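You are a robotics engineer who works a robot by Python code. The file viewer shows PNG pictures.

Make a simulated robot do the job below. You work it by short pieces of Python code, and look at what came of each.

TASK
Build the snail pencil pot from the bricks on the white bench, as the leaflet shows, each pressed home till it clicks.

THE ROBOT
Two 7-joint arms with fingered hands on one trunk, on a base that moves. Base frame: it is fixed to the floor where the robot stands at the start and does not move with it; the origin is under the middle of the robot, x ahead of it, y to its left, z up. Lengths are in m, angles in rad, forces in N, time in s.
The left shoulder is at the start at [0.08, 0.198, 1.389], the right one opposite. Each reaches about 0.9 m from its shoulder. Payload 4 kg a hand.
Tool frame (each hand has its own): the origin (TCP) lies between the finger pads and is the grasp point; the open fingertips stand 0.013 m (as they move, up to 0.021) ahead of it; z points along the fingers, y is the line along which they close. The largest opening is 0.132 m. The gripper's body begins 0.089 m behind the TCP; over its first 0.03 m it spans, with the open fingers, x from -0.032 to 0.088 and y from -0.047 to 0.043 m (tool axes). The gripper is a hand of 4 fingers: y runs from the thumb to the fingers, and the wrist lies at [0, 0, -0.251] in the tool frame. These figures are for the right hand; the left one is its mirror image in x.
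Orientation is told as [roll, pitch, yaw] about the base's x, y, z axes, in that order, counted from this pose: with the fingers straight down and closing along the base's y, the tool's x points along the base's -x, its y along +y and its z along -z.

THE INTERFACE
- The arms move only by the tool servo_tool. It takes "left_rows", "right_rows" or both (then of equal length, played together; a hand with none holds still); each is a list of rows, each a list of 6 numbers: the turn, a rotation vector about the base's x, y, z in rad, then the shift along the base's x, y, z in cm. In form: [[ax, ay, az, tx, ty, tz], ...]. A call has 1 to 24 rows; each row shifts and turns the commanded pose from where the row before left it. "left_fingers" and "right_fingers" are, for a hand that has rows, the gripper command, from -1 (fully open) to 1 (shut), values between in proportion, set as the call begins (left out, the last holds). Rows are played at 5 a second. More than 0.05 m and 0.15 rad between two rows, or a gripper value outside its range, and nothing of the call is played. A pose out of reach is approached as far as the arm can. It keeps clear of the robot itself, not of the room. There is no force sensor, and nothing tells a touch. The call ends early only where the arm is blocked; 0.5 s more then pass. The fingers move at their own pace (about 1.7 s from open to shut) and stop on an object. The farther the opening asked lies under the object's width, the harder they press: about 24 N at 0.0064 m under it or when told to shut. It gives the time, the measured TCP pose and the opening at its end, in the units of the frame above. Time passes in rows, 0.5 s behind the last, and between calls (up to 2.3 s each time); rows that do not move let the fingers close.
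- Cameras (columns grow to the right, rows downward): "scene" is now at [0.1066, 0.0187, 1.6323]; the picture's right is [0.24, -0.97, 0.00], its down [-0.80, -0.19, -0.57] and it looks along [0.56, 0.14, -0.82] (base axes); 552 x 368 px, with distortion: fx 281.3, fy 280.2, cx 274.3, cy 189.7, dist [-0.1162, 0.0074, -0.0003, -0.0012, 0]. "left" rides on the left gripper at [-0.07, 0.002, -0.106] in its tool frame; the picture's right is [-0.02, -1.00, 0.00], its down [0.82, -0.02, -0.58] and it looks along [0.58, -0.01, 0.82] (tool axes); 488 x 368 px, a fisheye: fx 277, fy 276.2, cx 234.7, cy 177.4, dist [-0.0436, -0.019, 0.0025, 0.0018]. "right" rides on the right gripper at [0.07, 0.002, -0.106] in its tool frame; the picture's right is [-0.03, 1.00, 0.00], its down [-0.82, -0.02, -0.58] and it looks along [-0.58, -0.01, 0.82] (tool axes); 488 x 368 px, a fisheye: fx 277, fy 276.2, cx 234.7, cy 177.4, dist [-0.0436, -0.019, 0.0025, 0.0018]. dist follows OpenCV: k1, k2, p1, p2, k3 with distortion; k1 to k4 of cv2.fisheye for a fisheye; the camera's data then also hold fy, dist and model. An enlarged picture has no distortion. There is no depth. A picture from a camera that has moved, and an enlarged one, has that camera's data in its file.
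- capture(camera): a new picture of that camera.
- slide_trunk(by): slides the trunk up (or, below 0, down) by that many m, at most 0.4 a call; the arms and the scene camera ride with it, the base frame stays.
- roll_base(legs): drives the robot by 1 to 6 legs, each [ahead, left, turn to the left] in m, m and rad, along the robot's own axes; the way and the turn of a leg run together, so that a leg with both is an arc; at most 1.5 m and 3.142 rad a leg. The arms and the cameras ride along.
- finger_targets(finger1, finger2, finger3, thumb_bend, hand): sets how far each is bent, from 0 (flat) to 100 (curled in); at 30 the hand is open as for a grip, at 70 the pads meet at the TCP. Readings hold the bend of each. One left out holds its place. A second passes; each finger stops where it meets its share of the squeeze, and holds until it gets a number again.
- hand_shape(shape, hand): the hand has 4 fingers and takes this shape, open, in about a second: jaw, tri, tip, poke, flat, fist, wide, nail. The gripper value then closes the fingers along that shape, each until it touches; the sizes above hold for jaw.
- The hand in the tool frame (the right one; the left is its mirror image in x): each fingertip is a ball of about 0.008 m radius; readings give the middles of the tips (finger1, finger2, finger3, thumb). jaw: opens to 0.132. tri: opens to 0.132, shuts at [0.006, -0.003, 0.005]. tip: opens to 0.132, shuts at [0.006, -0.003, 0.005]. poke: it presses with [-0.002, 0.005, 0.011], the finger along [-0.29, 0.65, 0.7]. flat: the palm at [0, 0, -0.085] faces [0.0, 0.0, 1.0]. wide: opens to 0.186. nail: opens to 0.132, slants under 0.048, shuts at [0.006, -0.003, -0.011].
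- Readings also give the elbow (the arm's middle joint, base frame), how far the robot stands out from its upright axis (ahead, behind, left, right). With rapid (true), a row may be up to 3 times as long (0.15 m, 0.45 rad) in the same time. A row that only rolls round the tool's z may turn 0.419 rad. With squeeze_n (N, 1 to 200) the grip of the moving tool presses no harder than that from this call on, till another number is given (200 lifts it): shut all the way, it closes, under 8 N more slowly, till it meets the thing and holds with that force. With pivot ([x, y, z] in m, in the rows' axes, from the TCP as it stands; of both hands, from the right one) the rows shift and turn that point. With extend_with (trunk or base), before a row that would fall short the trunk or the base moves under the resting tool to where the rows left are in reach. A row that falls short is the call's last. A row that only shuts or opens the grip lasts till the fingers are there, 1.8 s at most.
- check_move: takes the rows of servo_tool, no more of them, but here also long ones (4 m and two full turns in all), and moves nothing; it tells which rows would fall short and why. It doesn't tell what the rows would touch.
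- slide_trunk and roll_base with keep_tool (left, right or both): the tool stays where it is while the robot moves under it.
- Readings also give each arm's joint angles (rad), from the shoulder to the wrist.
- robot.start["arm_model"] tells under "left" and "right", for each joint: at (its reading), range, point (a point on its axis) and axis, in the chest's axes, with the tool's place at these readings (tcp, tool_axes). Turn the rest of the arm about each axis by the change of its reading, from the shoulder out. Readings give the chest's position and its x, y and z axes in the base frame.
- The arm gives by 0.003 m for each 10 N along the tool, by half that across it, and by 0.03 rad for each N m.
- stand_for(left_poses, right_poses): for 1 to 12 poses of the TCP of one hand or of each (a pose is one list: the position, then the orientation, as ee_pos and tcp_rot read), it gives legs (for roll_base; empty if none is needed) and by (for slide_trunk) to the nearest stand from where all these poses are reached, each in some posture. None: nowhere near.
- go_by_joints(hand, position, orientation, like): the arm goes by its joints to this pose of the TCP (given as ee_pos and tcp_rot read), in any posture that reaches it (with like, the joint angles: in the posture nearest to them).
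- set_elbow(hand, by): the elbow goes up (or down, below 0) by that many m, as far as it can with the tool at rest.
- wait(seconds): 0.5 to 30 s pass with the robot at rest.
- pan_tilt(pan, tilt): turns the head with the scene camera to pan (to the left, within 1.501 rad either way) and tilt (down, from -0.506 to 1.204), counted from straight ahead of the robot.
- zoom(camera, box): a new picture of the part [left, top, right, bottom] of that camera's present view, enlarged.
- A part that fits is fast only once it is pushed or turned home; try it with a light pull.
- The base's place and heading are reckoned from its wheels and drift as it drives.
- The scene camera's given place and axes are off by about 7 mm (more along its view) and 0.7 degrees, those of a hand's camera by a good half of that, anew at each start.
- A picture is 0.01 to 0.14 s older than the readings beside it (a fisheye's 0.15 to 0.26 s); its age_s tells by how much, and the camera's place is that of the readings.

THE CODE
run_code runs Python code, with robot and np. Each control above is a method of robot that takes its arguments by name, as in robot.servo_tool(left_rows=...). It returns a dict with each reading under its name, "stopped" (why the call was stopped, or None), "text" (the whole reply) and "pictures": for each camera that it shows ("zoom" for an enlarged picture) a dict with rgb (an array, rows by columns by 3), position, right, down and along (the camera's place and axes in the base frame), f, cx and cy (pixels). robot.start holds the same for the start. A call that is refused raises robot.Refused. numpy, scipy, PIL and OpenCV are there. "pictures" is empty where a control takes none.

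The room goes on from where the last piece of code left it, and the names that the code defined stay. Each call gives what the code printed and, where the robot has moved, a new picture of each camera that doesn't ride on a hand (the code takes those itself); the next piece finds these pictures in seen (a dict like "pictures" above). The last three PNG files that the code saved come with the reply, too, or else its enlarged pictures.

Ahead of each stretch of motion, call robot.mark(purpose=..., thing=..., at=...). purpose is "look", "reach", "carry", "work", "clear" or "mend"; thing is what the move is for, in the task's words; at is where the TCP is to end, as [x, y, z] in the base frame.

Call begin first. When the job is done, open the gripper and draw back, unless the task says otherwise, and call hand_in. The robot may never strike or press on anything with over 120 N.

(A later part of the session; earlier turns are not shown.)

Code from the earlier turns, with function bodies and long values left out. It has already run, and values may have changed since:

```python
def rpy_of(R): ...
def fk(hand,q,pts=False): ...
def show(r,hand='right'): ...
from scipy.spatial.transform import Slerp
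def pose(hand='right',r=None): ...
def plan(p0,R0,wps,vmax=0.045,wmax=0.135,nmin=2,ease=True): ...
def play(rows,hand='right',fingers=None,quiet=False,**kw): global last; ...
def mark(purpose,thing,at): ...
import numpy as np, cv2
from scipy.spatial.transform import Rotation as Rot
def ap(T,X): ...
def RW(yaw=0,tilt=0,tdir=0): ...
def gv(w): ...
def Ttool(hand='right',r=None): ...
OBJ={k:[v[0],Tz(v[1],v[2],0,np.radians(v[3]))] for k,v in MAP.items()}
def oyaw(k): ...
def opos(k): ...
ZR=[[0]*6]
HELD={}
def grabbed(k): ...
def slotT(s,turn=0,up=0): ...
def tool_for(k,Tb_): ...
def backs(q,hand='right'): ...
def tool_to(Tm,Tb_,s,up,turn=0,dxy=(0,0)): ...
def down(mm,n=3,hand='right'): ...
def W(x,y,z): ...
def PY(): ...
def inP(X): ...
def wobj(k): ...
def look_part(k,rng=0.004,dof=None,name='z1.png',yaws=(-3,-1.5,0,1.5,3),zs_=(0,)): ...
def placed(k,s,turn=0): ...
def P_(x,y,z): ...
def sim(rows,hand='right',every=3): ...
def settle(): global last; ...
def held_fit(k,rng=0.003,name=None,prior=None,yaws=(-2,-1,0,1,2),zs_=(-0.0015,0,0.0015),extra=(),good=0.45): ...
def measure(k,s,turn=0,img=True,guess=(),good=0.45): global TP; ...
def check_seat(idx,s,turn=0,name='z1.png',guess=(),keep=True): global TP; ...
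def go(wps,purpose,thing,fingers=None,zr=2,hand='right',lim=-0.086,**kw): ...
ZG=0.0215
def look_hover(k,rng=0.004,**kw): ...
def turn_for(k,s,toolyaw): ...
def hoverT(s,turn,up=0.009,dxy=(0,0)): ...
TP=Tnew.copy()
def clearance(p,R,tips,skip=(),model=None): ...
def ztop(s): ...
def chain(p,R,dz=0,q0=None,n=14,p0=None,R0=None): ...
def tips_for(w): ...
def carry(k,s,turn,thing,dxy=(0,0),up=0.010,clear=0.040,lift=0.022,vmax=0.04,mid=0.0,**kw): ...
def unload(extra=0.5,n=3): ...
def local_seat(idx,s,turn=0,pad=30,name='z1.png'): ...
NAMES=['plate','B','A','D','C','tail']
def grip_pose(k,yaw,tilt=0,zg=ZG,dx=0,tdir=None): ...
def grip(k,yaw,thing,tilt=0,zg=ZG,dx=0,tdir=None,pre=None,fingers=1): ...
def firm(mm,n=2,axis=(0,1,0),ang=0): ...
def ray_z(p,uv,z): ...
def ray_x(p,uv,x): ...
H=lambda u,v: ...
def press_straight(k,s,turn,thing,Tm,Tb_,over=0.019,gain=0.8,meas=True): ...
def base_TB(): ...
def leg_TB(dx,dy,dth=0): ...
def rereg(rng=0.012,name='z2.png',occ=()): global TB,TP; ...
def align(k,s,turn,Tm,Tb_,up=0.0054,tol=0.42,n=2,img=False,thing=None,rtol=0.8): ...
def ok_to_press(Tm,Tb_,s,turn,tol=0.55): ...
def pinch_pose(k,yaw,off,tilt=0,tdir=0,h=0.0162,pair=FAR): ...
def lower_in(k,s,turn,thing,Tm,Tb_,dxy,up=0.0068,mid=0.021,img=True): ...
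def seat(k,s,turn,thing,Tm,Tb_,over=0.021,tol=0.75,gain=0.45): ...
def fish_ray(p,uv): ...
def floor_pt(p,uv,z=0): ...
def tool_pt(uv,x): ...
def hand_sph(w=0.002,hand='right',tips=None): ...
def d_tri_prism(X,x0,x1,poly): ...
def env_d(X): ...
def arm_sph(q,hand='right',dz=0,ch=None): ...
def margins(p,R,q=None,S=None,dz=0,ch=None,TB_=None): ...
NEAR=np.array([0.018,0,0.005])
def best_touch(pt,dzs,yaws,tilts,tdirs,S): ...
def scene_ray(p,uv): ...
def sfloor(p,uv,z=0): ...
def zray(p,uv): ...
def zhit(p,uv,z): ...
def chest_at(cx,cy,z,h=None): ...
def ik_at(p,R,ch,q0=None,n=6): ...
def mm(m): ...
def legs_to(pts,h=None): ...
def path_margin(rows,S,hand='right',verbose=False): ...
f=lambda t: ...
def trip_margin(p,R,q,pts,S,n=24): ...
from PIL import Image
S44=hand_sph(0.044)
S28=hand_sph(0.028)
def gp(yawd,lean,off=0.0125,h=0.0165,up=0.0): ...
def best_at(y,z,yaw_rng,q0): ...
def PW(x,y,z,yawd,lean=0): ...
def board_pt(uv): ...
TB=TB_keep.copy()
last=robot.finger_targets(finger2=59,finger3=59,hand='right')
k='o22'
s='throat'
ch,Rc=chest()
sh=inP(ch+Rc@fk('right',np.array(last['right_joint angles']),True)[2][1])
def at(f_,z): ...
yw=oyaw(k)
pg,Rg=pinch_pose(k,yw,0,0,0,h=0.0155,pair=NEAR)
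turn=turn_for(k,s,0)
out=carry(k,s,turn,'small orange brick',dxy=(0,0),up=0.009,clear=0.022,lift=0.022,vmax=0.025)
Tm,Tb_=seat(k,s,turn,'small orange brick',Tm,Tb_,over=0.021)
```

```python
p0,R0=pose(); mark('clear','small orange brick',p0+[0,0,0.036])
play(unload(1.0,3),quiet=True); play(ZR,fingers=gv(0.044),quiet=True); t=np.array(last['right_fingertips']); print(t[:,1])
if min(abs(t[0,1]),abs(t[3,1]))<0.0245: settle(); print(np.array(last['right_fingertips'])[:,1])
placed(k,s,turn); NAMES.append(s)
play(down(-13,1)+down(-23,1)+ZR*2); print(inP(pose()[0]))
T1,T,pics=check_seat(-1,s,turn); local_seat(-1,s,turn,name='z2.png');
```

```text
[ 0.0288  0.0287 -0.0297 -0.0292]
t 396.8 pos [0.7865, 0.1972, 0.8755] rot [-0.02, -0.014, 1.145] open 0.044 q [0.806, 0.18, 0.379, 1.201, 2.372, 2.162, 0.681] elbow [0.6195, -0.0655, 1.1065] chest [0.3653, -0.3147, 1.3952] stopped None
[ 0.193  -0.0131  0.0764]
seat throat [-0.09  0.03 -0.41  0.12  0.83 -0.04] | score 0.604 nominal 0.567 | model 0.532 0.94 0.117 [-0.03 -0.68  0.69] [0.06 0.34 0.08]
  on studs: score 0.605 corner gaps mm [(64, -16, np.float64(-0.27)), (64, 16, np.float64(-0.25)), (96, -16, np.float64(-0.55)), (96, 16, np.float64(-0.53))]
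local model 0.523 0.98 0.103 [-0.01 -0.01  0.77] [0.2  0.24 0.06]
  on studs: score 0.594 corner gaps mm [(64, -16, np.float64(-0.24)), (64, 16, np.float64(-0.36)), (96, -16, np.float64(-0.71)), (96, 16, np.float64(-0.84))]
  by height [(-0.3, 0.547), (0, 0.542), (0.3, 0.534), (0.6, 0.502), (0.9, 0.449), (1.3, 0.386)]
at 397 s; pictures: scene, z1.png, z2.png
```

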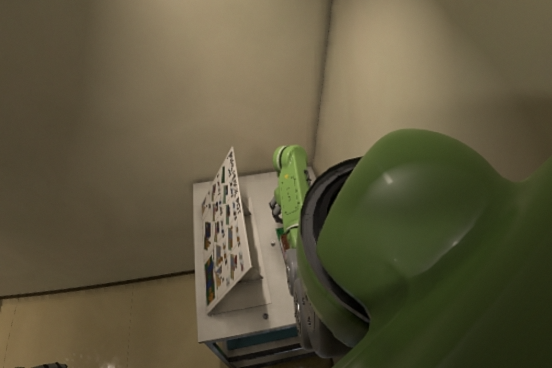

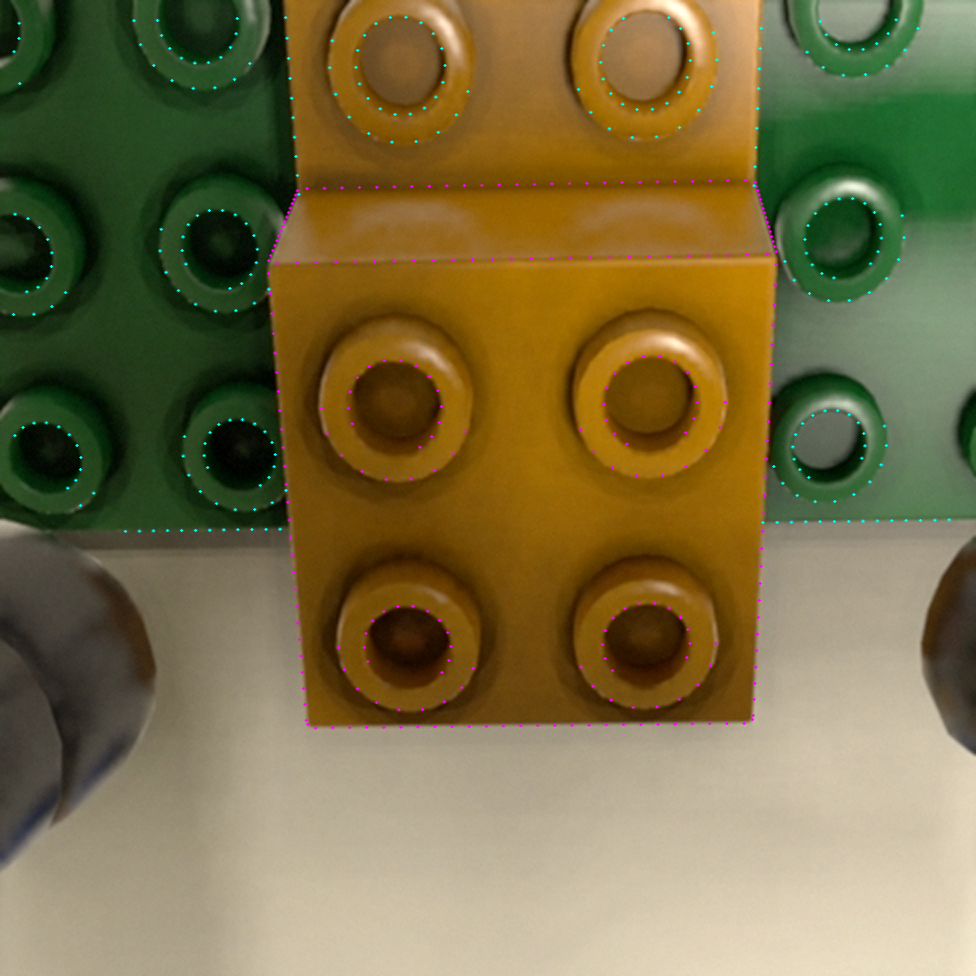

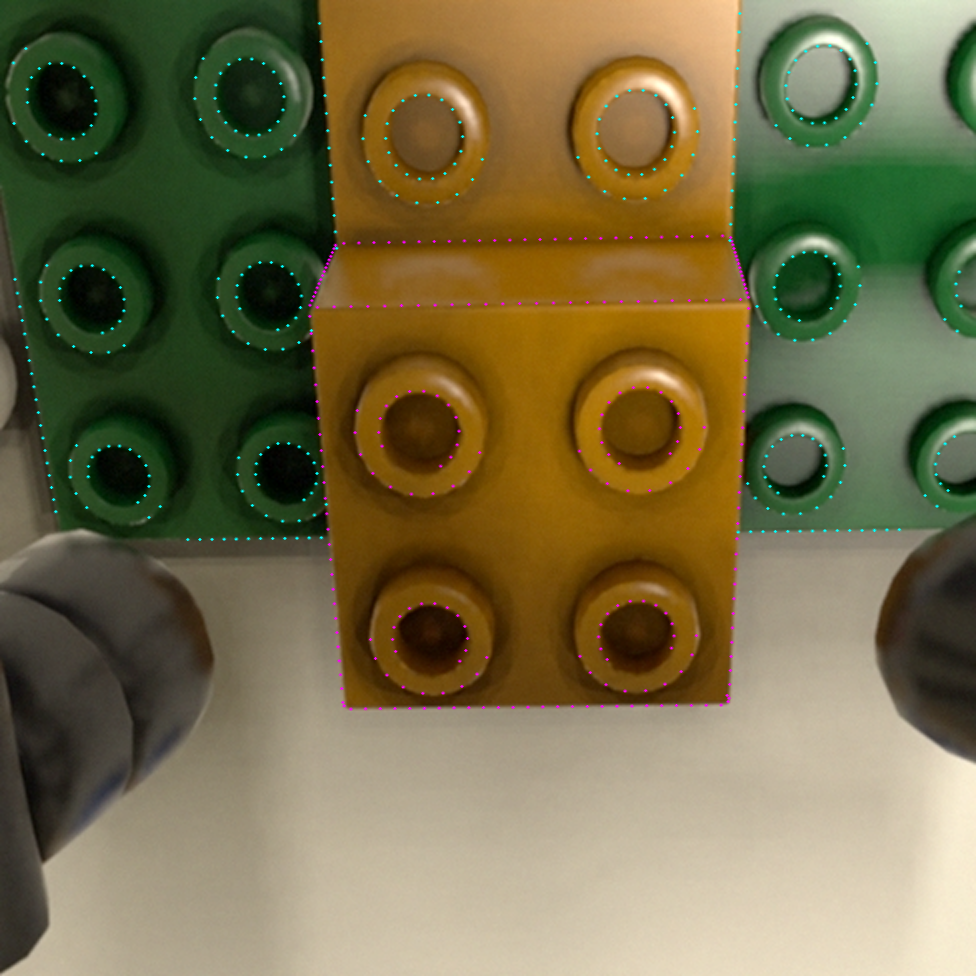

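```python
k='orange2'; s='head'; o=opos(k); yw=oyaw(k); bear=np.arctan2(o[1]-sh[1],o[0]-sh[0]); print(np.degrees(yw),np.degrees(bear),np.hypot(*(o-sh)[:2]))
print([ (j['range']) for j in robot.start['arm_model']['right']['joints']] if isinstance(robot.start['arm_model']['right'],dict) and 'joints' in robot.start['arm_model']['right'] else robot.start['arm_model']['right'].keys())
for dz in(-0.16,-0.2,-0.24,-0.28):
    for tl in (5,7,9,11):
        g,R=grip_pose(k,yw,np.radians(tl),dx=-0.002); q_,e1,e2=chain(g,R,dz); m=margins(g,R,q_,S44,dz=dz)
        print(dz,tl,q_.round(2),round(e1,4),round(e2,3),'col %.3f'%backs(q_)[2],m['wall'],m['board'])
print(ZG)
```

```text
-5.510824795452973 -14.21347727792743 0.6657150937174503
dict_keys(['at', 'range', 'point', 'axis', 'slides', 'tcp', 'tool_axes'])
-0.16 5 [ 0.96  1.32 -0.21  0.33  2.69  1.59  0.94] 0.0096 0.02 col 0.084 (13.5, 32) (125.6, 76)
-0.16 7 [ 0.96  1.32 -0.21  0.33  2.7   1.56  0.95] 0.0041 0.009 col 0.084 (13.6, 32) (125.5, 76)
-0.16 9 [ 0.96  1.19 -0.1   0.41  2.69  1.61  0.92] 0.0 0.0 col 0.080 (13.8, 32) (112.9, 76)
-0.16 11 [0.96 1.05 0.   0.54 2.66 1.68 0.89] 0.0 0.0 col 0.074 (14.0, 32) (99.6, 77)
-0.2 5 [ 0.96  1.38 -0.21  0.33  2.64  1.68  0.9 ] 0.0038 0.008 col 0.085 (13.5, 32) (109.1, 76)
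-0.2 7 [ 0.96  1.24 -0.08  0.42  2.62  1.75  0.87] 0.0 0.0 col 0.082 (13.6, 32) (97.0, 76)
-0.2 9 [0.96 1.1  0.03 0.54 2.59 1.82 0.83] 0.0 0.0 col 0.076 (13.8, 32) (88.0, 76)
-0.2 11 [0.96 1.01 0.09 0.62 2.59 1.85 0.82] 0.0 0.0 col 0.071 (14.0, 32) (84.3, 76)
-0.24 5 [ 0.96  1.37 -0.14  0.36  2.58  1.83  0.84] 0.0 0.0 col 0.085 (13.5, 32) (90.8, 74)
-0.24 7 [0.96 1.18 0.03 0.5  2.53 1.94 0.78] 0.0 0.0 col 0.080 (13.6, 32) (82.0, 76)
-0.24 9 [0.96 1.08 0.11 0.58 2.52 1.97 0.76] 0.0 0.0 col 0.075 (13.8, 32) (80.0, 76)
-0.24 11 [0.96 1.   0.16 0.65 2.52 1.99 0.75] 0.0 0.0 col 0.071 (14.0, 32) (79.9, 76)
-0.28 5 [ 0.96  1.32 -0.02  0.43  2.49  2.01  0.75] 0.0 0.0 col 0.084 (13.5, 32) (79.4, 74)
-0.28 7 [0.96 1.19 0.09 0.52 2.46 2.07 0.71] 0.0 0.0 col 0.080 (13.6, 32) (79.9, 74)
-0.28 9 [0.96 1.1  0.16 0.6  2.45 2.09 0.7 ] 0.0 0.0 col 0.076 (13.8, 32) (81.9, 76)
-0.28 11 [0.96 1.03 0.21 0.66 2.45 2.11 0.69] 0.0 0.0 col 0.073 (14.0, 32) (84.3, 76)
0.0215
at 397 s; pictures: none, as the robot has not moved
```

```python
print(np.round(robot.start['arm_model']['right']['range'],2))
g,Rg=grip_pose(k,yw,np.radians(7),dx=-0.001); Tt=np.eye(4); Tt[:3,:3]=Rg; Tt[:3,3]=g; Hk=np.linalg.inv(Tt)@wobj(k)[1]
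for tn in (0,180):
    T=TP@slotT(s,tn)@np.linalg.inv(Hk); print('turn',tn,inP(T[:3,3]).round(4),'yaw',np.degrees(rpy_of(T[:3,:3])[2]-PY()).round(1),'wrist',inP(T[:3,3]-T[:3,2]*0.251).round(3))
    print(clearance(T[:3,3],T[:3,:3],tips_for(0.026),skip=(k,)),clearance(T[:3,3],T[:3,:3],tips_for(0.040),skip=(k,)))
    for dz in (0,-0.04,-0.08,-0.12):
        q_,e1,e2=chain(T[:3,3],T[:3,:3],dz,n=24); m=margins(T[:3,3],T[:3,:3],q_,S44,dz=dz); print('  ',dz,q_.round(2),round(e1,4),round(e2,3),'col %.3f'%backs(q_)[2],m['board'],m['gusset'])
pm,Rm1=PW(0.30,-0.097,0.075,-3); Rm1=RW(np.radians(-3),np.radians(6),np.radians(-5))
for dz in(0,-0.11,-0.22):
    q_,e1,e2=chain(pm,Rm1,dz); print(dz,q_.round(2),round(e1,4),'col %.3f'%backs(q_)[2],'elbow',inP(ch+[0,0,dz]+Rc@fk('right',q_,True)[2][3]).round(3))
```

```text
[[-1.87  1.87]
 [-1.15  2.16]
 [-0.45  1.66]
 [ 0.03  2.57]
 [-2.86  2.86]
 [-2.86  2.86]
 [-3.    3.  ]]
turn 0 [ 0.1751 -0.0165  0.0661] yaw 91.6 wrist [ 0.176 -0.047  0.315]
[('f1', 'M13', np.float64(7.0)), ('f2', 'M13', np.float64(10.3)), ('f3', 'M15', np.float64(10.4)), ('th', 'M15', np.float64(7.6))] [('f1', 'M13', np.float64(3.7)), ('f2', 'M13', np.float64(6.8)), ('f3', 'M15', np.float64(14.4)), ('th', 'M15', np.float64(11.1))]
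   0 [ 0.89  0.1   0.51  1.1   2.52  2.15 -0.95] 0.0 0.0 col 0.000 (80.8, 81) (113.8, 84)
   -0.04 [ 0.89  0.05  0.64  1.11  2.42  2.3  -1.03] 0.0 0.0 col -0.004 (73.5, 81) (107.5, 84)
   -0.08 [ 0.89  0.01  0.79  1.08  2.32  2.45 -1.13] 0.0 0.0 col -0.009 (71.4, 81) (103.8, 84)
   -0.12 [ 0.89 -0.03  0.97  1.    2.22  2.58 -1.22] 0.0 0.0 col -0.013 (72.4, 81) (101.8, 84)
turn 180 [ 0.175  -0.0132  0.0661] yaw -88.4 wrist [0.174 0.017 0.315]
[('f1', 'M15', np.float64(7.6)), ('f2', 'M15', np.float64(10.4)), ('f3', 'M13', np.float64(10.3)), ('th', 'M12', np.float64(7.0))] [('f1', 'M15', np.float64(11.1)), ('f2', 'M15', np.float64(14.4)), ('f3', 'M13', np.float64(6.8)), ('th', 'M12', np.float64(3.7))]
   0 [0.75 0.18 0.25 1.33 2.25 2.18 2.28] 0.0 0.0 col 0.012 (56.8, 83) (76.7, 85)
   -0.04 [0.75 0.16 0.33 1.39 2.12 2.37 2.14] 0.0 0.0 col 0.010 (51.3, 83) (70.8, 85)
   -0.08 [0.75 0.14 0.44 1.4  1.96 2.58 1.97] 0.0 0.0 col 0.007 (52.5, 83) (67.4, 85)
   -0.12 [0.75 0.1  0.61 1.35 1.77 2.8  1.76] 0.0 0.0 col 0.002 (57.1, 84) (63.9, 84)
0 [0.95 0.69 0.09 0.75 2.63 1.72 0.85] 0.0 col 0.053 elbow [-0.021 -0.023  0.374]
-0.11 [0.95 0.6  0.33 0.91 2.4  2.17 0.63] 0.0 col 0.046 elbow [-0.021 -0.023  0.278]
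-0.22 [0.95 0.63 0.58 0.85 2.13 2.56 0.36] 0.0 col 0.048 elbow [-0.005 -0.027  0.215]
at 397 s; pictures: none, as the robot has not moved
```

```python
pm=W(0.305,-0.098,0.072); Rm1=RW(np.radians(-4),np.radians(6.5),np.radians(-5.5))
if go([(pm,Rm1)],'reach','long orange brick',zr=0):
    mark('reach','long orange brick',pm)
    last=robot.slide_trunk(by=-0.22,keep_tool='right'); show(last); print(inP(pose()[0]),inP(pose('left')[0]))
    look_part(k,rng=0.008,name='z1.png')
    pic=robot.capture(camera='right')['pictures']['right']
    Image.fromarray(np.clip(pic['rgb'].astype(float)*1.2,0,255).astype('uint8')).resize((976,736),Image.LANCZOS).save('a.png')
```

```text
rows 4 col 0.018 ikerr 0.0000 every row is in reach
t 398.1 pos [0.9124, 0.2609, 0.8721] rot [0.002, -0.108, 1.047] open 0.044 q [0.946, 0.719, 0.073, 0.719, 2.653, 1.682, 0.881] elbow [0.7043, 0.0025, 1.1774] chest [0.3659, -0.3145, 1.3952] stopped None
t 403.9 pos [0.9114, 0.2605, 0.8716] rot [0.0, -0.111, 1.047] open 0.044 q [0.946, 0.654, 0.265, 0.99, 2.349, 2.257, 0.586] elbow [0.7047, 0.0051, 1.0563] chest [0.3666, -0.3154, 1.2626] stopped None
[ 0.3049 -0.0973  0.0725] [-0.2557  0.6533  0.0025]
orange2 s 0.447 inl 0.92 moved [-3.1  -0.66  0.    0.    0.    0.27] [ 0.3782 -0.1233  0.0018 -5.2445]
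  free [ 1.3   1.97 -2.66 -0.37 -0.07  0.04]
at 404 s; pictures: scene, z1.png, a.png
```

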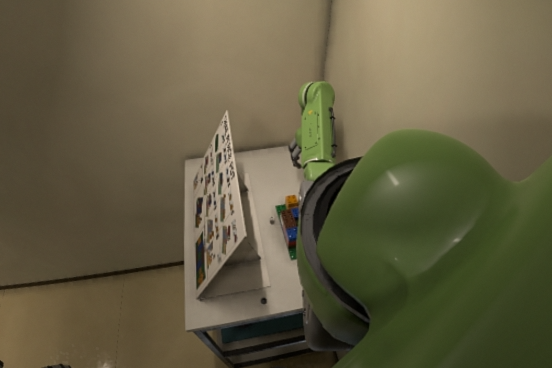

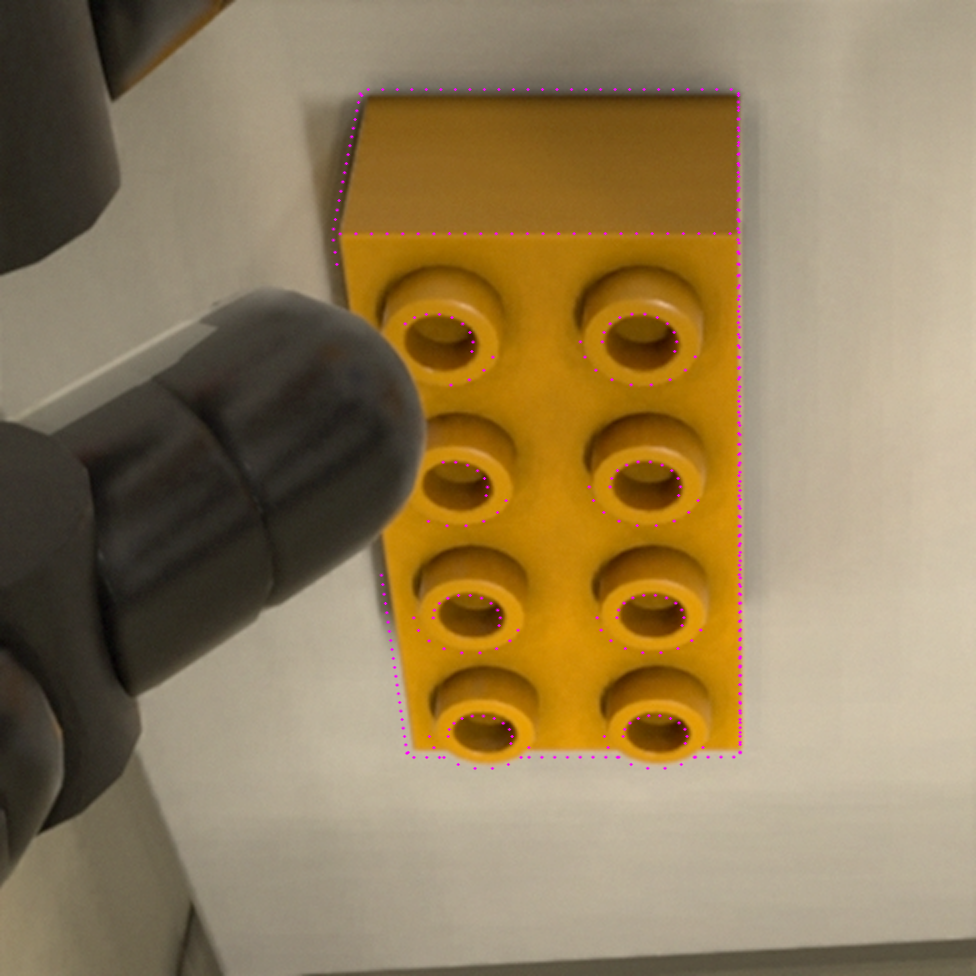

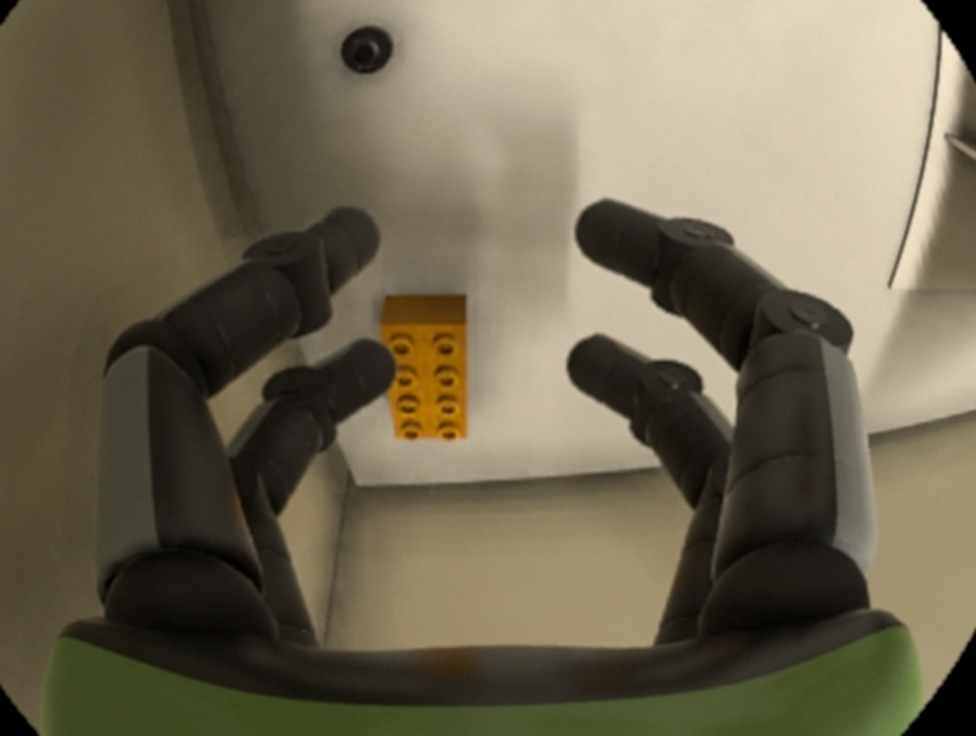

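```python
print(last['text'][:700])
for nm,uv,z in [('bench right edge',(205,5),0.799),('bench right edge',(250,200),0.799),('bench right edge',(345,450),0.799),('bench corner',(357,485),0.799),('far edge',(600,472),0.799)]:
    print(nm,inP(floor_pt(pic,(uv[0]/2-0.25,uv[1]/2-0.25),z)).round(4))
# corner of the room: vertical line; rays in plan
for uv in [(348,490),(338,560),(327,640)]:
    d=TB[:3,:3].T@fish_ray(pic,(uv[0]/2-0.25,uv[1]/2-0.25)); o_=inP(np.array(pic['position'])); print(o_.round(3),'y at x=.495',(o_[1]+d[1]/d[0]*(0.495-o_[0])).round(4))
OBJ[k][1][2,3]=0; look_part(k,rng=0.004,name='z1.png'); look_part('dot2',rng=0.006,name='z2.png')
```

```text
time: 403.9
left_ee_pos: [-0.0094, 0.088, 0.8016]
left_tcp_rot: [0.0, -0.001, 1.906]
left_opening: 0.1321
left_shape: jaw
left_bend: [30.0, 30.0, 30.0, 30.0]
left_fingertips: [[-0.0182, 0.0738, 0.005], [0.0173, 0.0751, 0.0046], [0.0181, -0.0734, 0.005], [-0.0177, -0.074, 0.005]]
left_joint angles: [0.169, -0.25, 1.063, 1.018, 0.848, -2.309, 2.337]
left_elbow: [0.114, -0.192, 1.0093]
right_ee_pos: [0.9114, 0.2605, 0.8716]
right_tcp_rot: [0.0, -0.111, 1.047]
right_opening: 0.044
right_shape: tip
right_bend: [57.0, 57.0, 57.0, 56.0]
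right_fingertips: [[0.0179, 0.0288, 0.0063], [-0.018, 0.03, 0.0045], [-0.0174, -0.0297, 0.0051], [0.0187, -0.0292, 0.0053]]
right_joint angles: [0.946, 0.654, 0.265
bench right edge [ 0.2197 -0.1755 -0.0001]
bench right edge [ 0.2955 -0.1768 -0.0001]
bench right edge [ 0.4358 -0.1747 -0.0001]
bench corner [ 0.4671 -0.1763 -0.0001]
far edge [ 0.4681 -0.0437 -0.0001]
[ 0.225 -0.092  0.172] y at x=.495 -0.1914
[ 0.225 -0.092  0.172] y at x=.495 -0.1911
[ 0.225 -0.092  0.172] y at x=.495 -0.1916
orange2 s 0.549 inl 0.92 moved [0.87 1.51 0.   0.   0.   0.03] [ 0.3799 -0.1234  0.     -5.2139]
  free [ 0.38  0.42 -0.83 -0.38 -0.08  0.03]
dot2 s 0.532 inl 1.0 moved [-2.11  2.4   0.    0.    0.    0.  ] [ 0.2515 -0.1255  0.      0.    ]
  free [-0.43 -0.09  2.2   0.    0.    0.  ]
at 404 s; pictures: z1.png, z2.png
```

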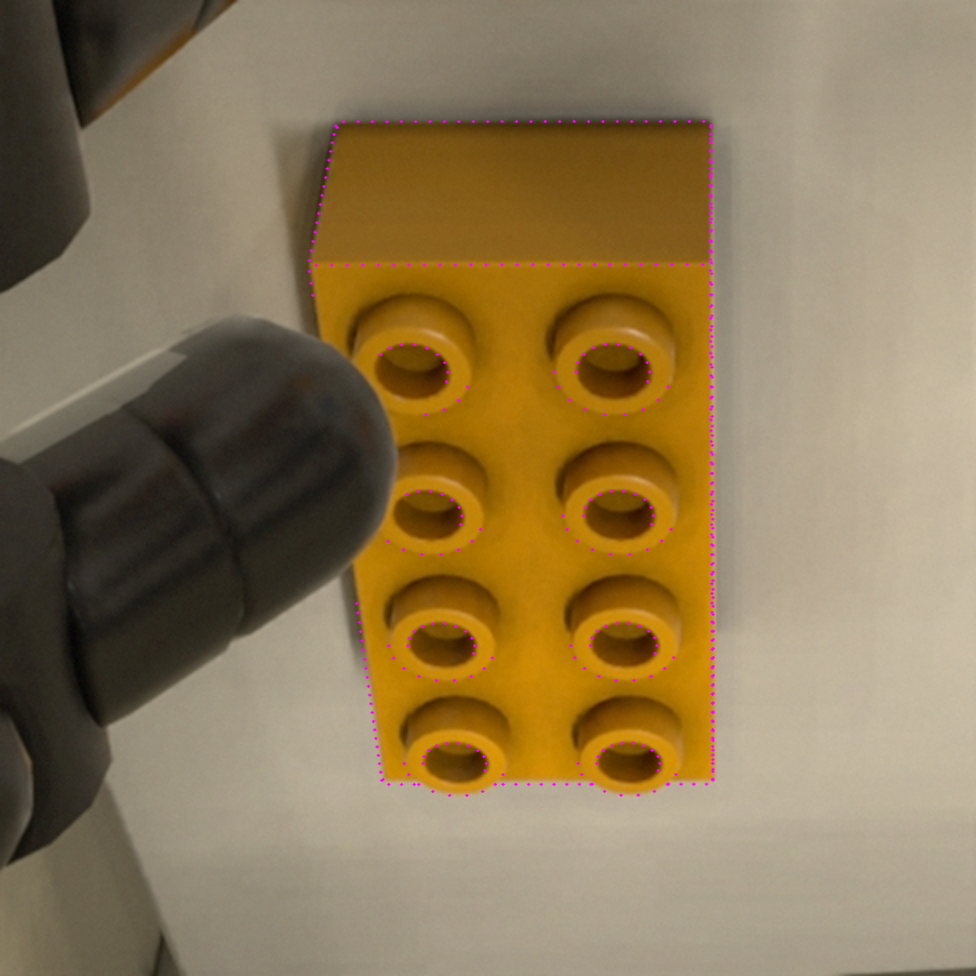

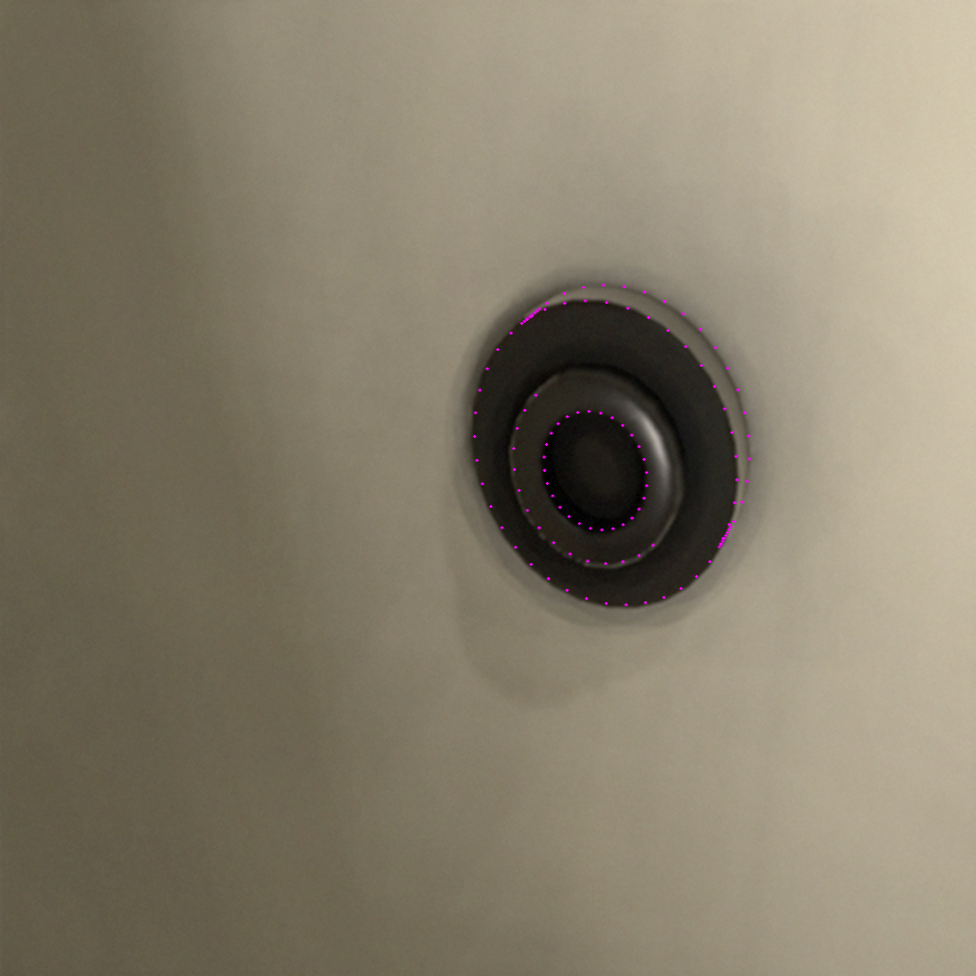

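```python
print(last['text'][700:2000])
Tt=Ttool(); Ti=np.linalg.inv(Tt); oc=ap(Ti,np.array([pic['position']]))[0]; print(oc)
for uv in [(108,365),(100,420),(97,480),(97,540),(99,580),(125,335),(160,318),(852,335),(868,400),(875,480),(876,545),(835,298)]:
    d=Ti[:3,:3]@fish_ray(pic,(uv[0]/2-0.25,uv[1]/2-0.25)); t=(0.018-oc[0])/d[0]; P=oc+d*t
    bear=np.arctan2(abs(d[1]),-d[0]); r=0.011
    print(uv,P.round(4),'outer y for r=11mm: %.4f'%(abs(P[1])-r/np.cos(bear)+r))
```

```text
, 0.99, 2.349, 2.257, 0.586]
right_elbow: [0.7047, 0.0051, 1.0563]
right hand out of reach, approached as far as the arm can: row 1
trunk travel left (down, up): [-0.672, 0.168]
robot x, y, heading: [0.3645, -0.317, 1.813]
stands out: [0.581, 0.275, 0.35, 0.734]
chest position: [0.3666, -0.3154, 1.2626]
chest axes: [[-0.2431, 0.97, -0.0021], [-0.97, -0.2431, 0.0013], [0.0008, 0.0023, 1.0]]
head pan, tilt: [-0.902, 0.85]
[ 0.0687  0.0004 -0.1074]
(108, 365) [ 0.018  -0.0706 -0.0367] outer y for r=11mm: 0.0627
(100, 420) [ 0.018  -0.0627 -0.0524] outer y for r=11mm: 0.0562
(97, 480) [ 0.018  -0.0556 -0.0656] outer y for r=11mm: 0.0502
(97, 540) [ 0.018  -0.0499 -0.0762] outer y for r=11mm: 0.0454
(99, 580) [ 0.018  -0.0466 -0.0822] outer y for r=11mm: 0.0426
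(125, 335) [ 0.018  -0.0724 -0.0261] outer y for r=11mm: 0.0642
(160, 318) [ 0.018  -0.066  -0.0201] outer y for r=11mm: 0.0589
(852, 335) [ 0.018   0.076  -0.0317] outer y for r=11mm: 0.0673
(868, 400) [ 0.018   0.0666 -0.0516] outer y for r=11mm: 0.0595
(875, 480) [ 0.018   0.0569 -0.069 ] outer y for r=11mm: 0.0514
(876, 545) [ 0.018   0.0508 -0.0798] outer y for r=11mm: 0.0463
(835, 298) [ 0.018   0.0811 -0.0167] outer y for r=11mm: 0.0714
at 404 s; pictures: none, as the robot has not moved
```

```python
WALLY=-0.184; WALLX=0.478
def gp2(up=0.0,off=0.010,h=0.0165):
    o=opos(k); yw=oyaw(k); R=RW(yw,np.radians(8.6),yw-np.radians(16))
    c=W(o[0]-0.001*np.cos(yw)-off*np.sin(yw),o[1]-0.001*np.sin(yw)+off*np.cos(yw),o[2]+h+up); return c-R@np.array([0,0,0.005]),R
g,Rg=gp2(); ph,_=gp2(0.026); DZ=0.052
q_,e1,e2=chain(g,Rg,-DZ); print(q_.round(2),e1,margins(g,Rg,q_,hand_sph(0.060),dz=-DZ)); print(clearance(g,Rg,tips_for(0.060)))
if go([(ph+[0,0,DZ],Rg)],'reach','long orange brick',fingers=gv(0.060),zr=0,vmax=0.03):
    mark('reach','long orange brick',ph); last=robot.slide_trunk(by=-DZ); show(last); settle(); print(inP(pose()[0]),inP(ph),last['right_fingertips'])
    look_hover(k)
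    pic=robot.capture(camera='right')['pictures']['right']
    Image.fromarray(np.clip(pic['rgb'].astype(float)*1.2,0,255).astype('uint8')).resize((976,736),Image.LANCZOS).save('a.png')
```

```text
[ 0.92  1.14 -0.06  0.54  2.57  1.77  0.89] 3.3960069901499273e-06 {'board': (90.7, 76), 'gusset': (108.3, 79), 'wall': (4.5, 32), 'bench': (4.3, 0)}
[('f1', 'orange2', np.float64(24.2)), ('f2', 'orange2', np.float64(24.3)), ('f3', 'orange2', np.float64(4.3)), ('th', 'orange2', np.float64(4.3))]
rows 4 col 0.056 ikerr 0.0000 every row is in reach
t 405.7 pos [0.959, 0.3199, 0.8995] rot [-0.038, -0.147, 1.029] open 0.0597 q [0.929, 1.1, 0.003, 0.607, 2.517, 1.895, 0.824] elbow [0.74, 0.0507, 1.1443] chest [0.3668, -0.3151, 1.2626] stopped None
t 406.9 pos [0.9596, 0.3193, 0.8497] rot [-0.038, -0.147, 1.029] open 0.0597 q [0.93, 1.101, 0.0, 0.614, 2.515, 1.899, 0.822] elbow [0.7371, 0.0533, 1.0911] chest [0.3675, -0.3152, 1.2102] stopped None
[ 0.379  -0.114   0.0488] [ 0.3791 -0.113   0.0474] [[0.018, 0.0381, 0.0064], [-0.019, 0.0379, 0.0052], [-0.0178, -0.0379, 0.0051], [0.0191, -0.0383, 0.005]]
orange2 s 0.538 inl 0.99 moved [ 0.76  0.17 -0.07  0.    0.    0.15] [ 0.3804 -0.124  -0.0001 -5.0606]
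  free [-0.07 -0.   -0.02 -0.12  0.27  0.02]
at 407 s; pictures: scene, z1.png, a.png
```

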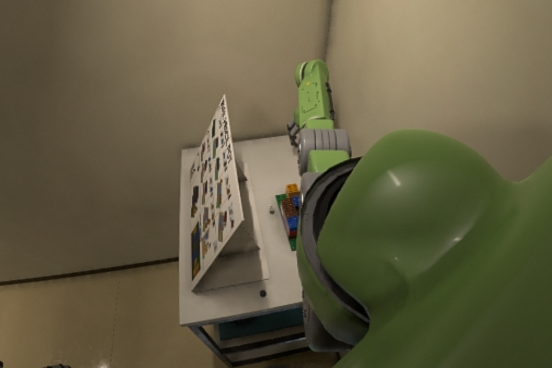

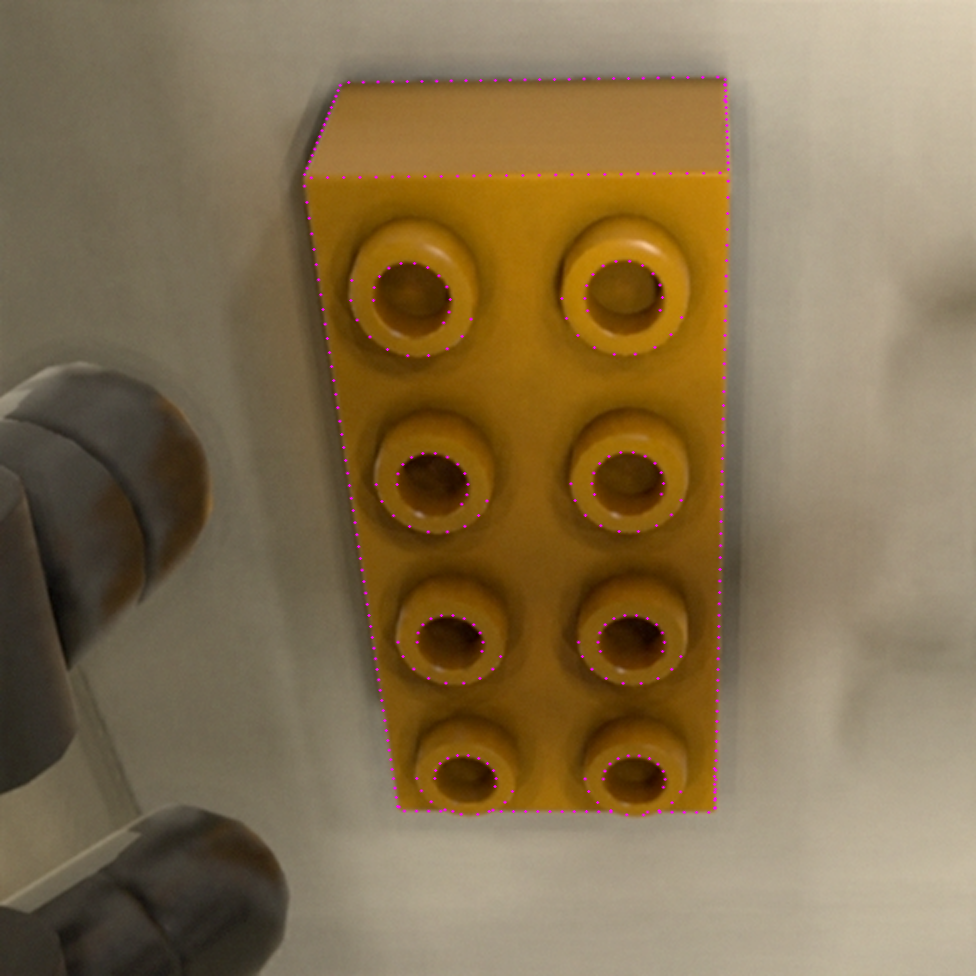

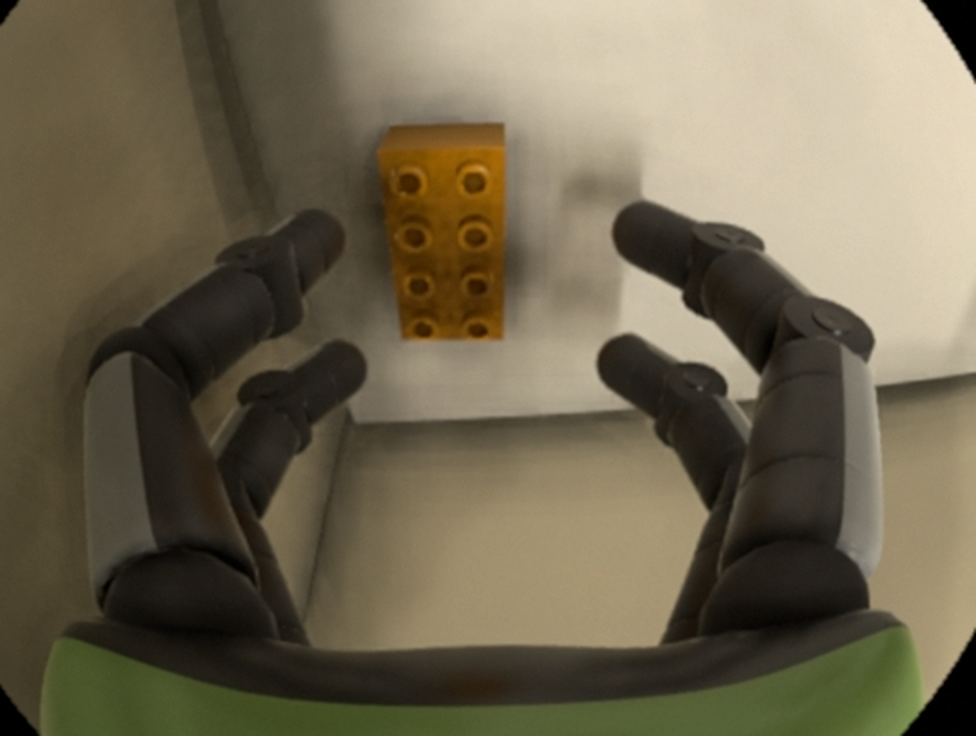

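```python
g,Rg=gp2(h=0.0147,off=0.0095)
if go([(g+[0,0,0.013],Rg),(g,Rg)],'reach','long orange brick',zr=0,vmax=0.014):
    print(inP(pose()[0]),inP(g))
    play(ZR,fingers=1,quiet=True); print('opening',last['right_opening'],last['right_fingertips']); settle(); print('opening',last['right_opening'],last['right_fingertips'])
    grabbed(k); t=np.array(last['right_fingertips']); HELD[k][1,3]=t[:,1].mean(); held_fit(k,name='z2.png')
```

```text
rows 4 col 0.081 ikerr 0.0000 every row is in reach
t 408.7 pos [0.9609, 0.3213, 0.8193] rot [-0.046, -0.143, 1.028] open 0.0599 q [0.927, 1.147, -0.075, 0.543, 2.573, 1.761, 0.89] elbow [0.7381, 0.0539, 1.0946] chest [0.3672, -0.3153, 1.2102] stopped None
[ 0.3813 -0.1149  0.0202] [ 0.3795 -0.1142  0.0196]
opening 0.0336 [[0.0187, 0.0301, 0.0047], [-0.0184, 0.0249, 0.0052], [-0.0179, -0.0245, 0.0054], [0.0196, -0.0233, 0.0046]]
opening 0.0268 [[0.0178, 0.0244, 0.0053], [-0.0191, 0.0226, 0.0057], [-0.0183, -0.0219, 0.0063], [0.0194, -0.0197, 0.0046]]
held orange2 s 0.540 inl 1.0 rms 0.099 | in tool mm [ 0.77  2.43 19.34] tilt 0.57
at 410 s; pictures: scene, z2.png
```

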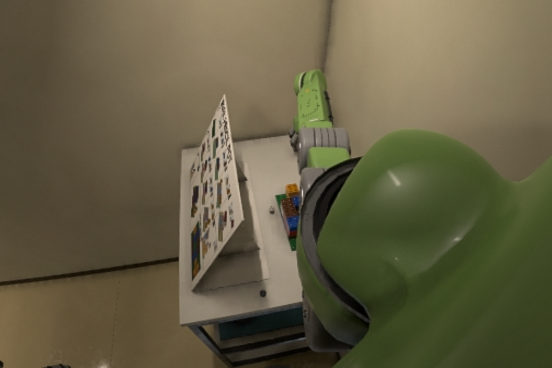

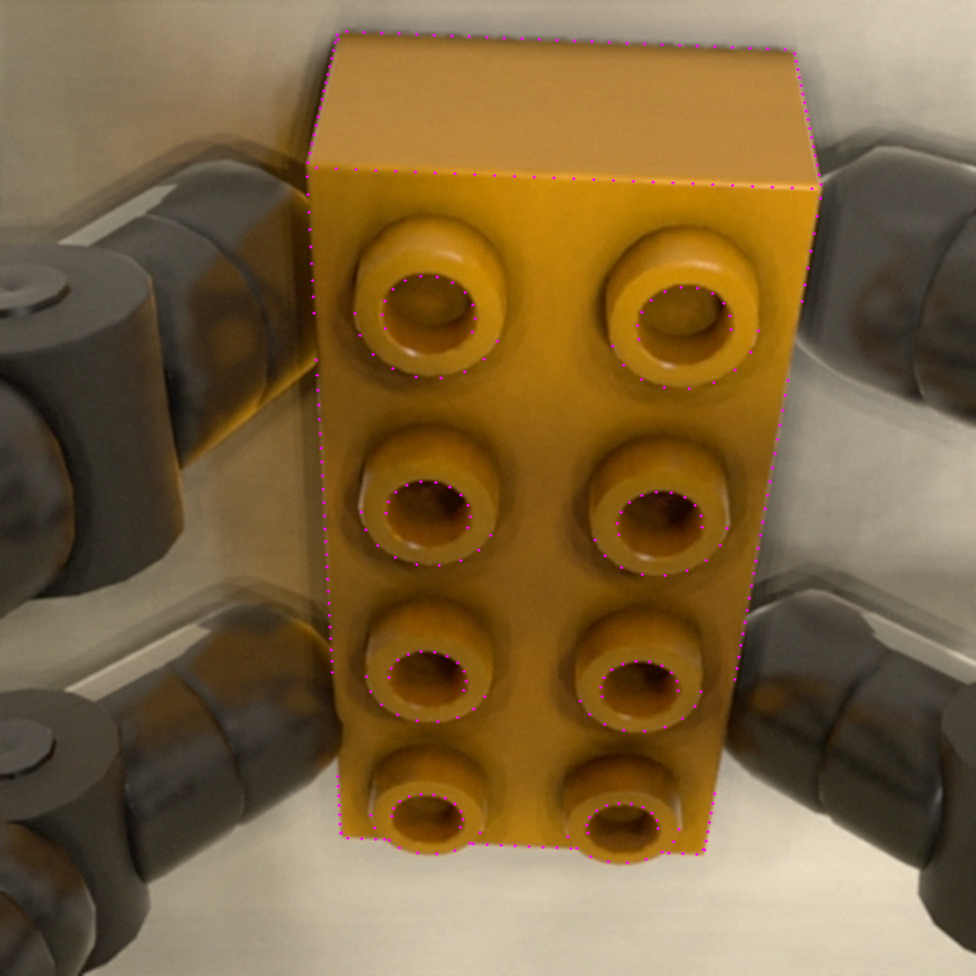

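```python
mark('carry','long orange brick',P_(0.08,0,0.078))
last=robot.slide_trunk(by=0.13); show(last); print(last['right_fingertips'])
p,Tb_=held_fit(k,name='z3.png')
turn=turn_for(k,s,-90); print(turn)
p0,R0=pose(); ph,Rh=tool_for(k,hoverT(s,turn,0.011,(0.002,0))); pu,Ru=tool_for(k,hoverT(s,turn,0.030,(0.006,-0.002)))
pt_,Rt_=tool_for(k,TP@slotT(s,turn)); print(clearance(pt_,Rt_,last['right_fingertips'],skip=(k,)),clearance(pt_,Rt_,tips_for(0.040),skip=(k,)), inP(pt_-Rt_[:,2]*0.251))
Rs=Slerp([0,1],Rot.from_matrix([R0,Rh]))
def at(f_,z): p=p0*(1-f_)+pu*f_; p[2]=z; return p
wps=[(at(0.3,p0[2]-0.012)+TB[:3,1]*0.008,Rs(0.25).as_matrix()),(at(0.88,pu[2]+0.014),Rs(0.9).as_matrix()),(pu,Ru),(ph,Rh)]
rows=plan(p0,R0,wps); print(path_margin(rows,S28)); sim(rows)
```

```text
t 412.5 pos [0.959, 0.3203, 0.948] rot [-0.047, -0.146, 1.029] open 0.0253 q [0.925, 1.134, -0.058, 0.541, 2.569, 1.768, 0.888] elbow [0.738, 0.0567, 1.2226] chest [0.3672, -0.3126, 1.3383] stopped None
[[0.0186, 0.0232, 0.0052], [-0.0179, 0.022, 0.0052], [-0.0179, -0.0188, 0.0049], [0.0193, -0.0167, 0.0047]]
held orange2 s 0.600 inl 0.99 rms 0.094 | in tool mm [ 0.55  2.9  18.63] tilt 1.3
180
[('f1', 'M15', np.float64(3.9)), ('f2', 'M15', np.float64(7.0)), ('f3', 'M15', np.float64(8.8)), ('th', 'M12', np.float64(4.7))] [('f1', 'M15', np.float64(6.2)), ('f2', 'M15', np.float64(10.9)), ('f3', 'M13', np.float64(4.7)), ('th', 'M12', np.float64(-0.3))] [0.1756 0.0261 0.3111]
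(13.4, 0, {'board': (145.7, 81), 'gusset': (158.5, 81), 'wall': (13.4, 32), 'bench': (131.1, 0)})
0 [ 0.367 -0.105  0.147] wrist [ 0.332 -0.088  0.395] [0.91 0.97 0.04 0.71 2.49 1.91 0.9 ] 0.0 0.0 col 0.075
3 [ 0.303 -0.068  0.133] wrist [ 0.276 -0.039  0.381] [0.84 0.6  0.23 1.08 2.24 2.24 1.15] 0.0 0.0 col 0.053
6 [ 0.252 -0.047  0.122] wrist [ 0.238 -0.01   0.37 ] [0.8  0.42 0.3  1.25 2.05 2.44 1.45] 0.0 0.0 col 0.038
9 [ 0.196 -0.023  0.105] wrist [0.195 0.016 0.353] [0.75 0.25 0.35 1.4  1.87 2.64 1.75] 0.0 0.0 col 0.020
11 [ 0.174 -0.013  0.074] wrist [0.178 0.026 0.322] [0.73 0.2  0.28 1.47 1.94 2.56 1.94] 0.0 0.0 col 0.015
at 412 s; pictures: scene, z3.png
```

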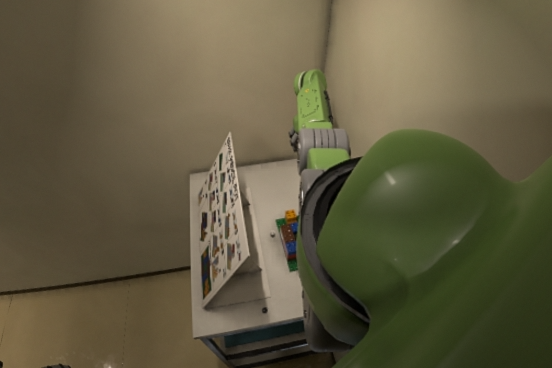

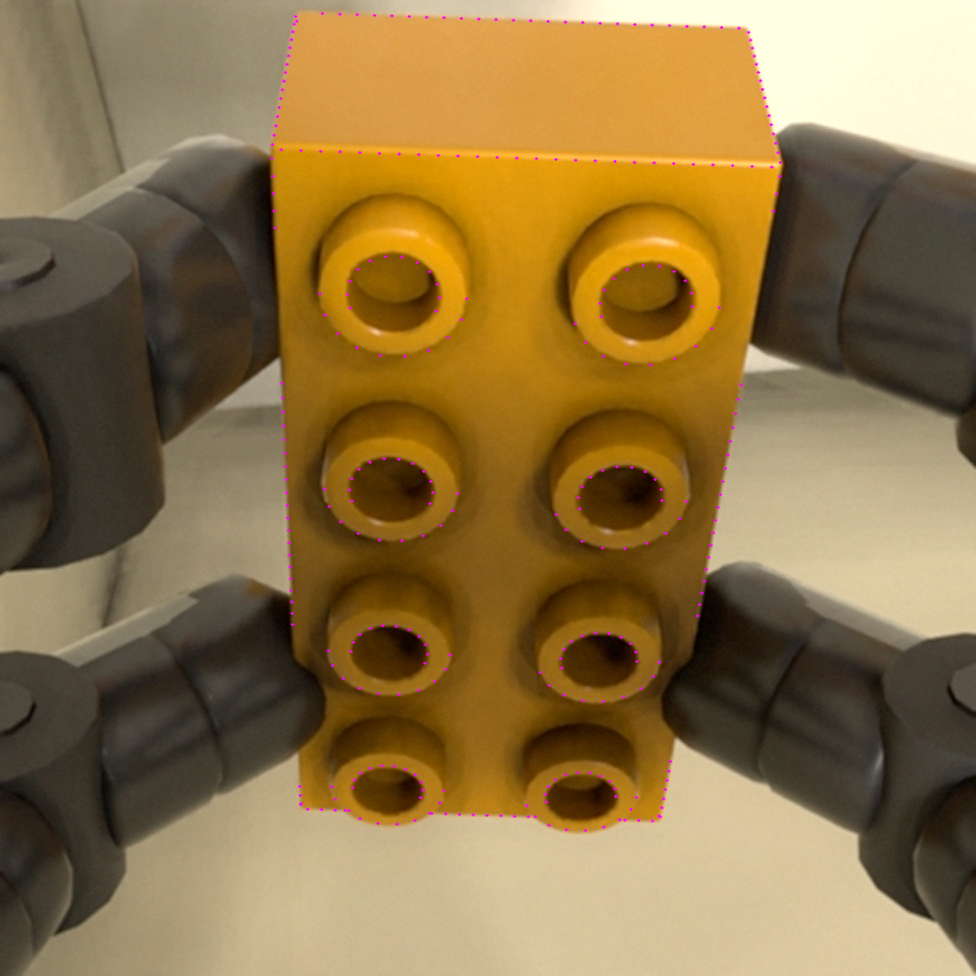

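```python
if go(wps,'carry','long orange brick'):
    Tm,Tb_,pics=measure(k,s,turn)
```

```text
rows 12 col 0.015 ikerr 0.0000 every row is in reach
t 415.3 pos [0.7765, 0.1793, 0.8746] rot [-0.028, -0.15, -0.375] open 0.0255 q [0.733, 0.202, 0.286, 1.466, 1.946, 2.56, 1.937] elbow [0.6059, -0.0659, 1.0422] chest [0.3671, -0.3151, 1.3379] stopped None
held orange2 s 0.619 inl 1.0 rms 0.084 | in tool mm [ 0.72  2.75 18.32] tilt 0.33
model s 0.477 n 2096 inl 0.97 rms 0.117 moved [-0.62  1.83  0.61] [ 0.33 -0.08 -0.12]
off slot (plate axes) mm,deg [ 0.63 -0.3  11.92 -0.28  0.41  0.17]
at 415 s; pictures: scene, z1.png, z2.png
```

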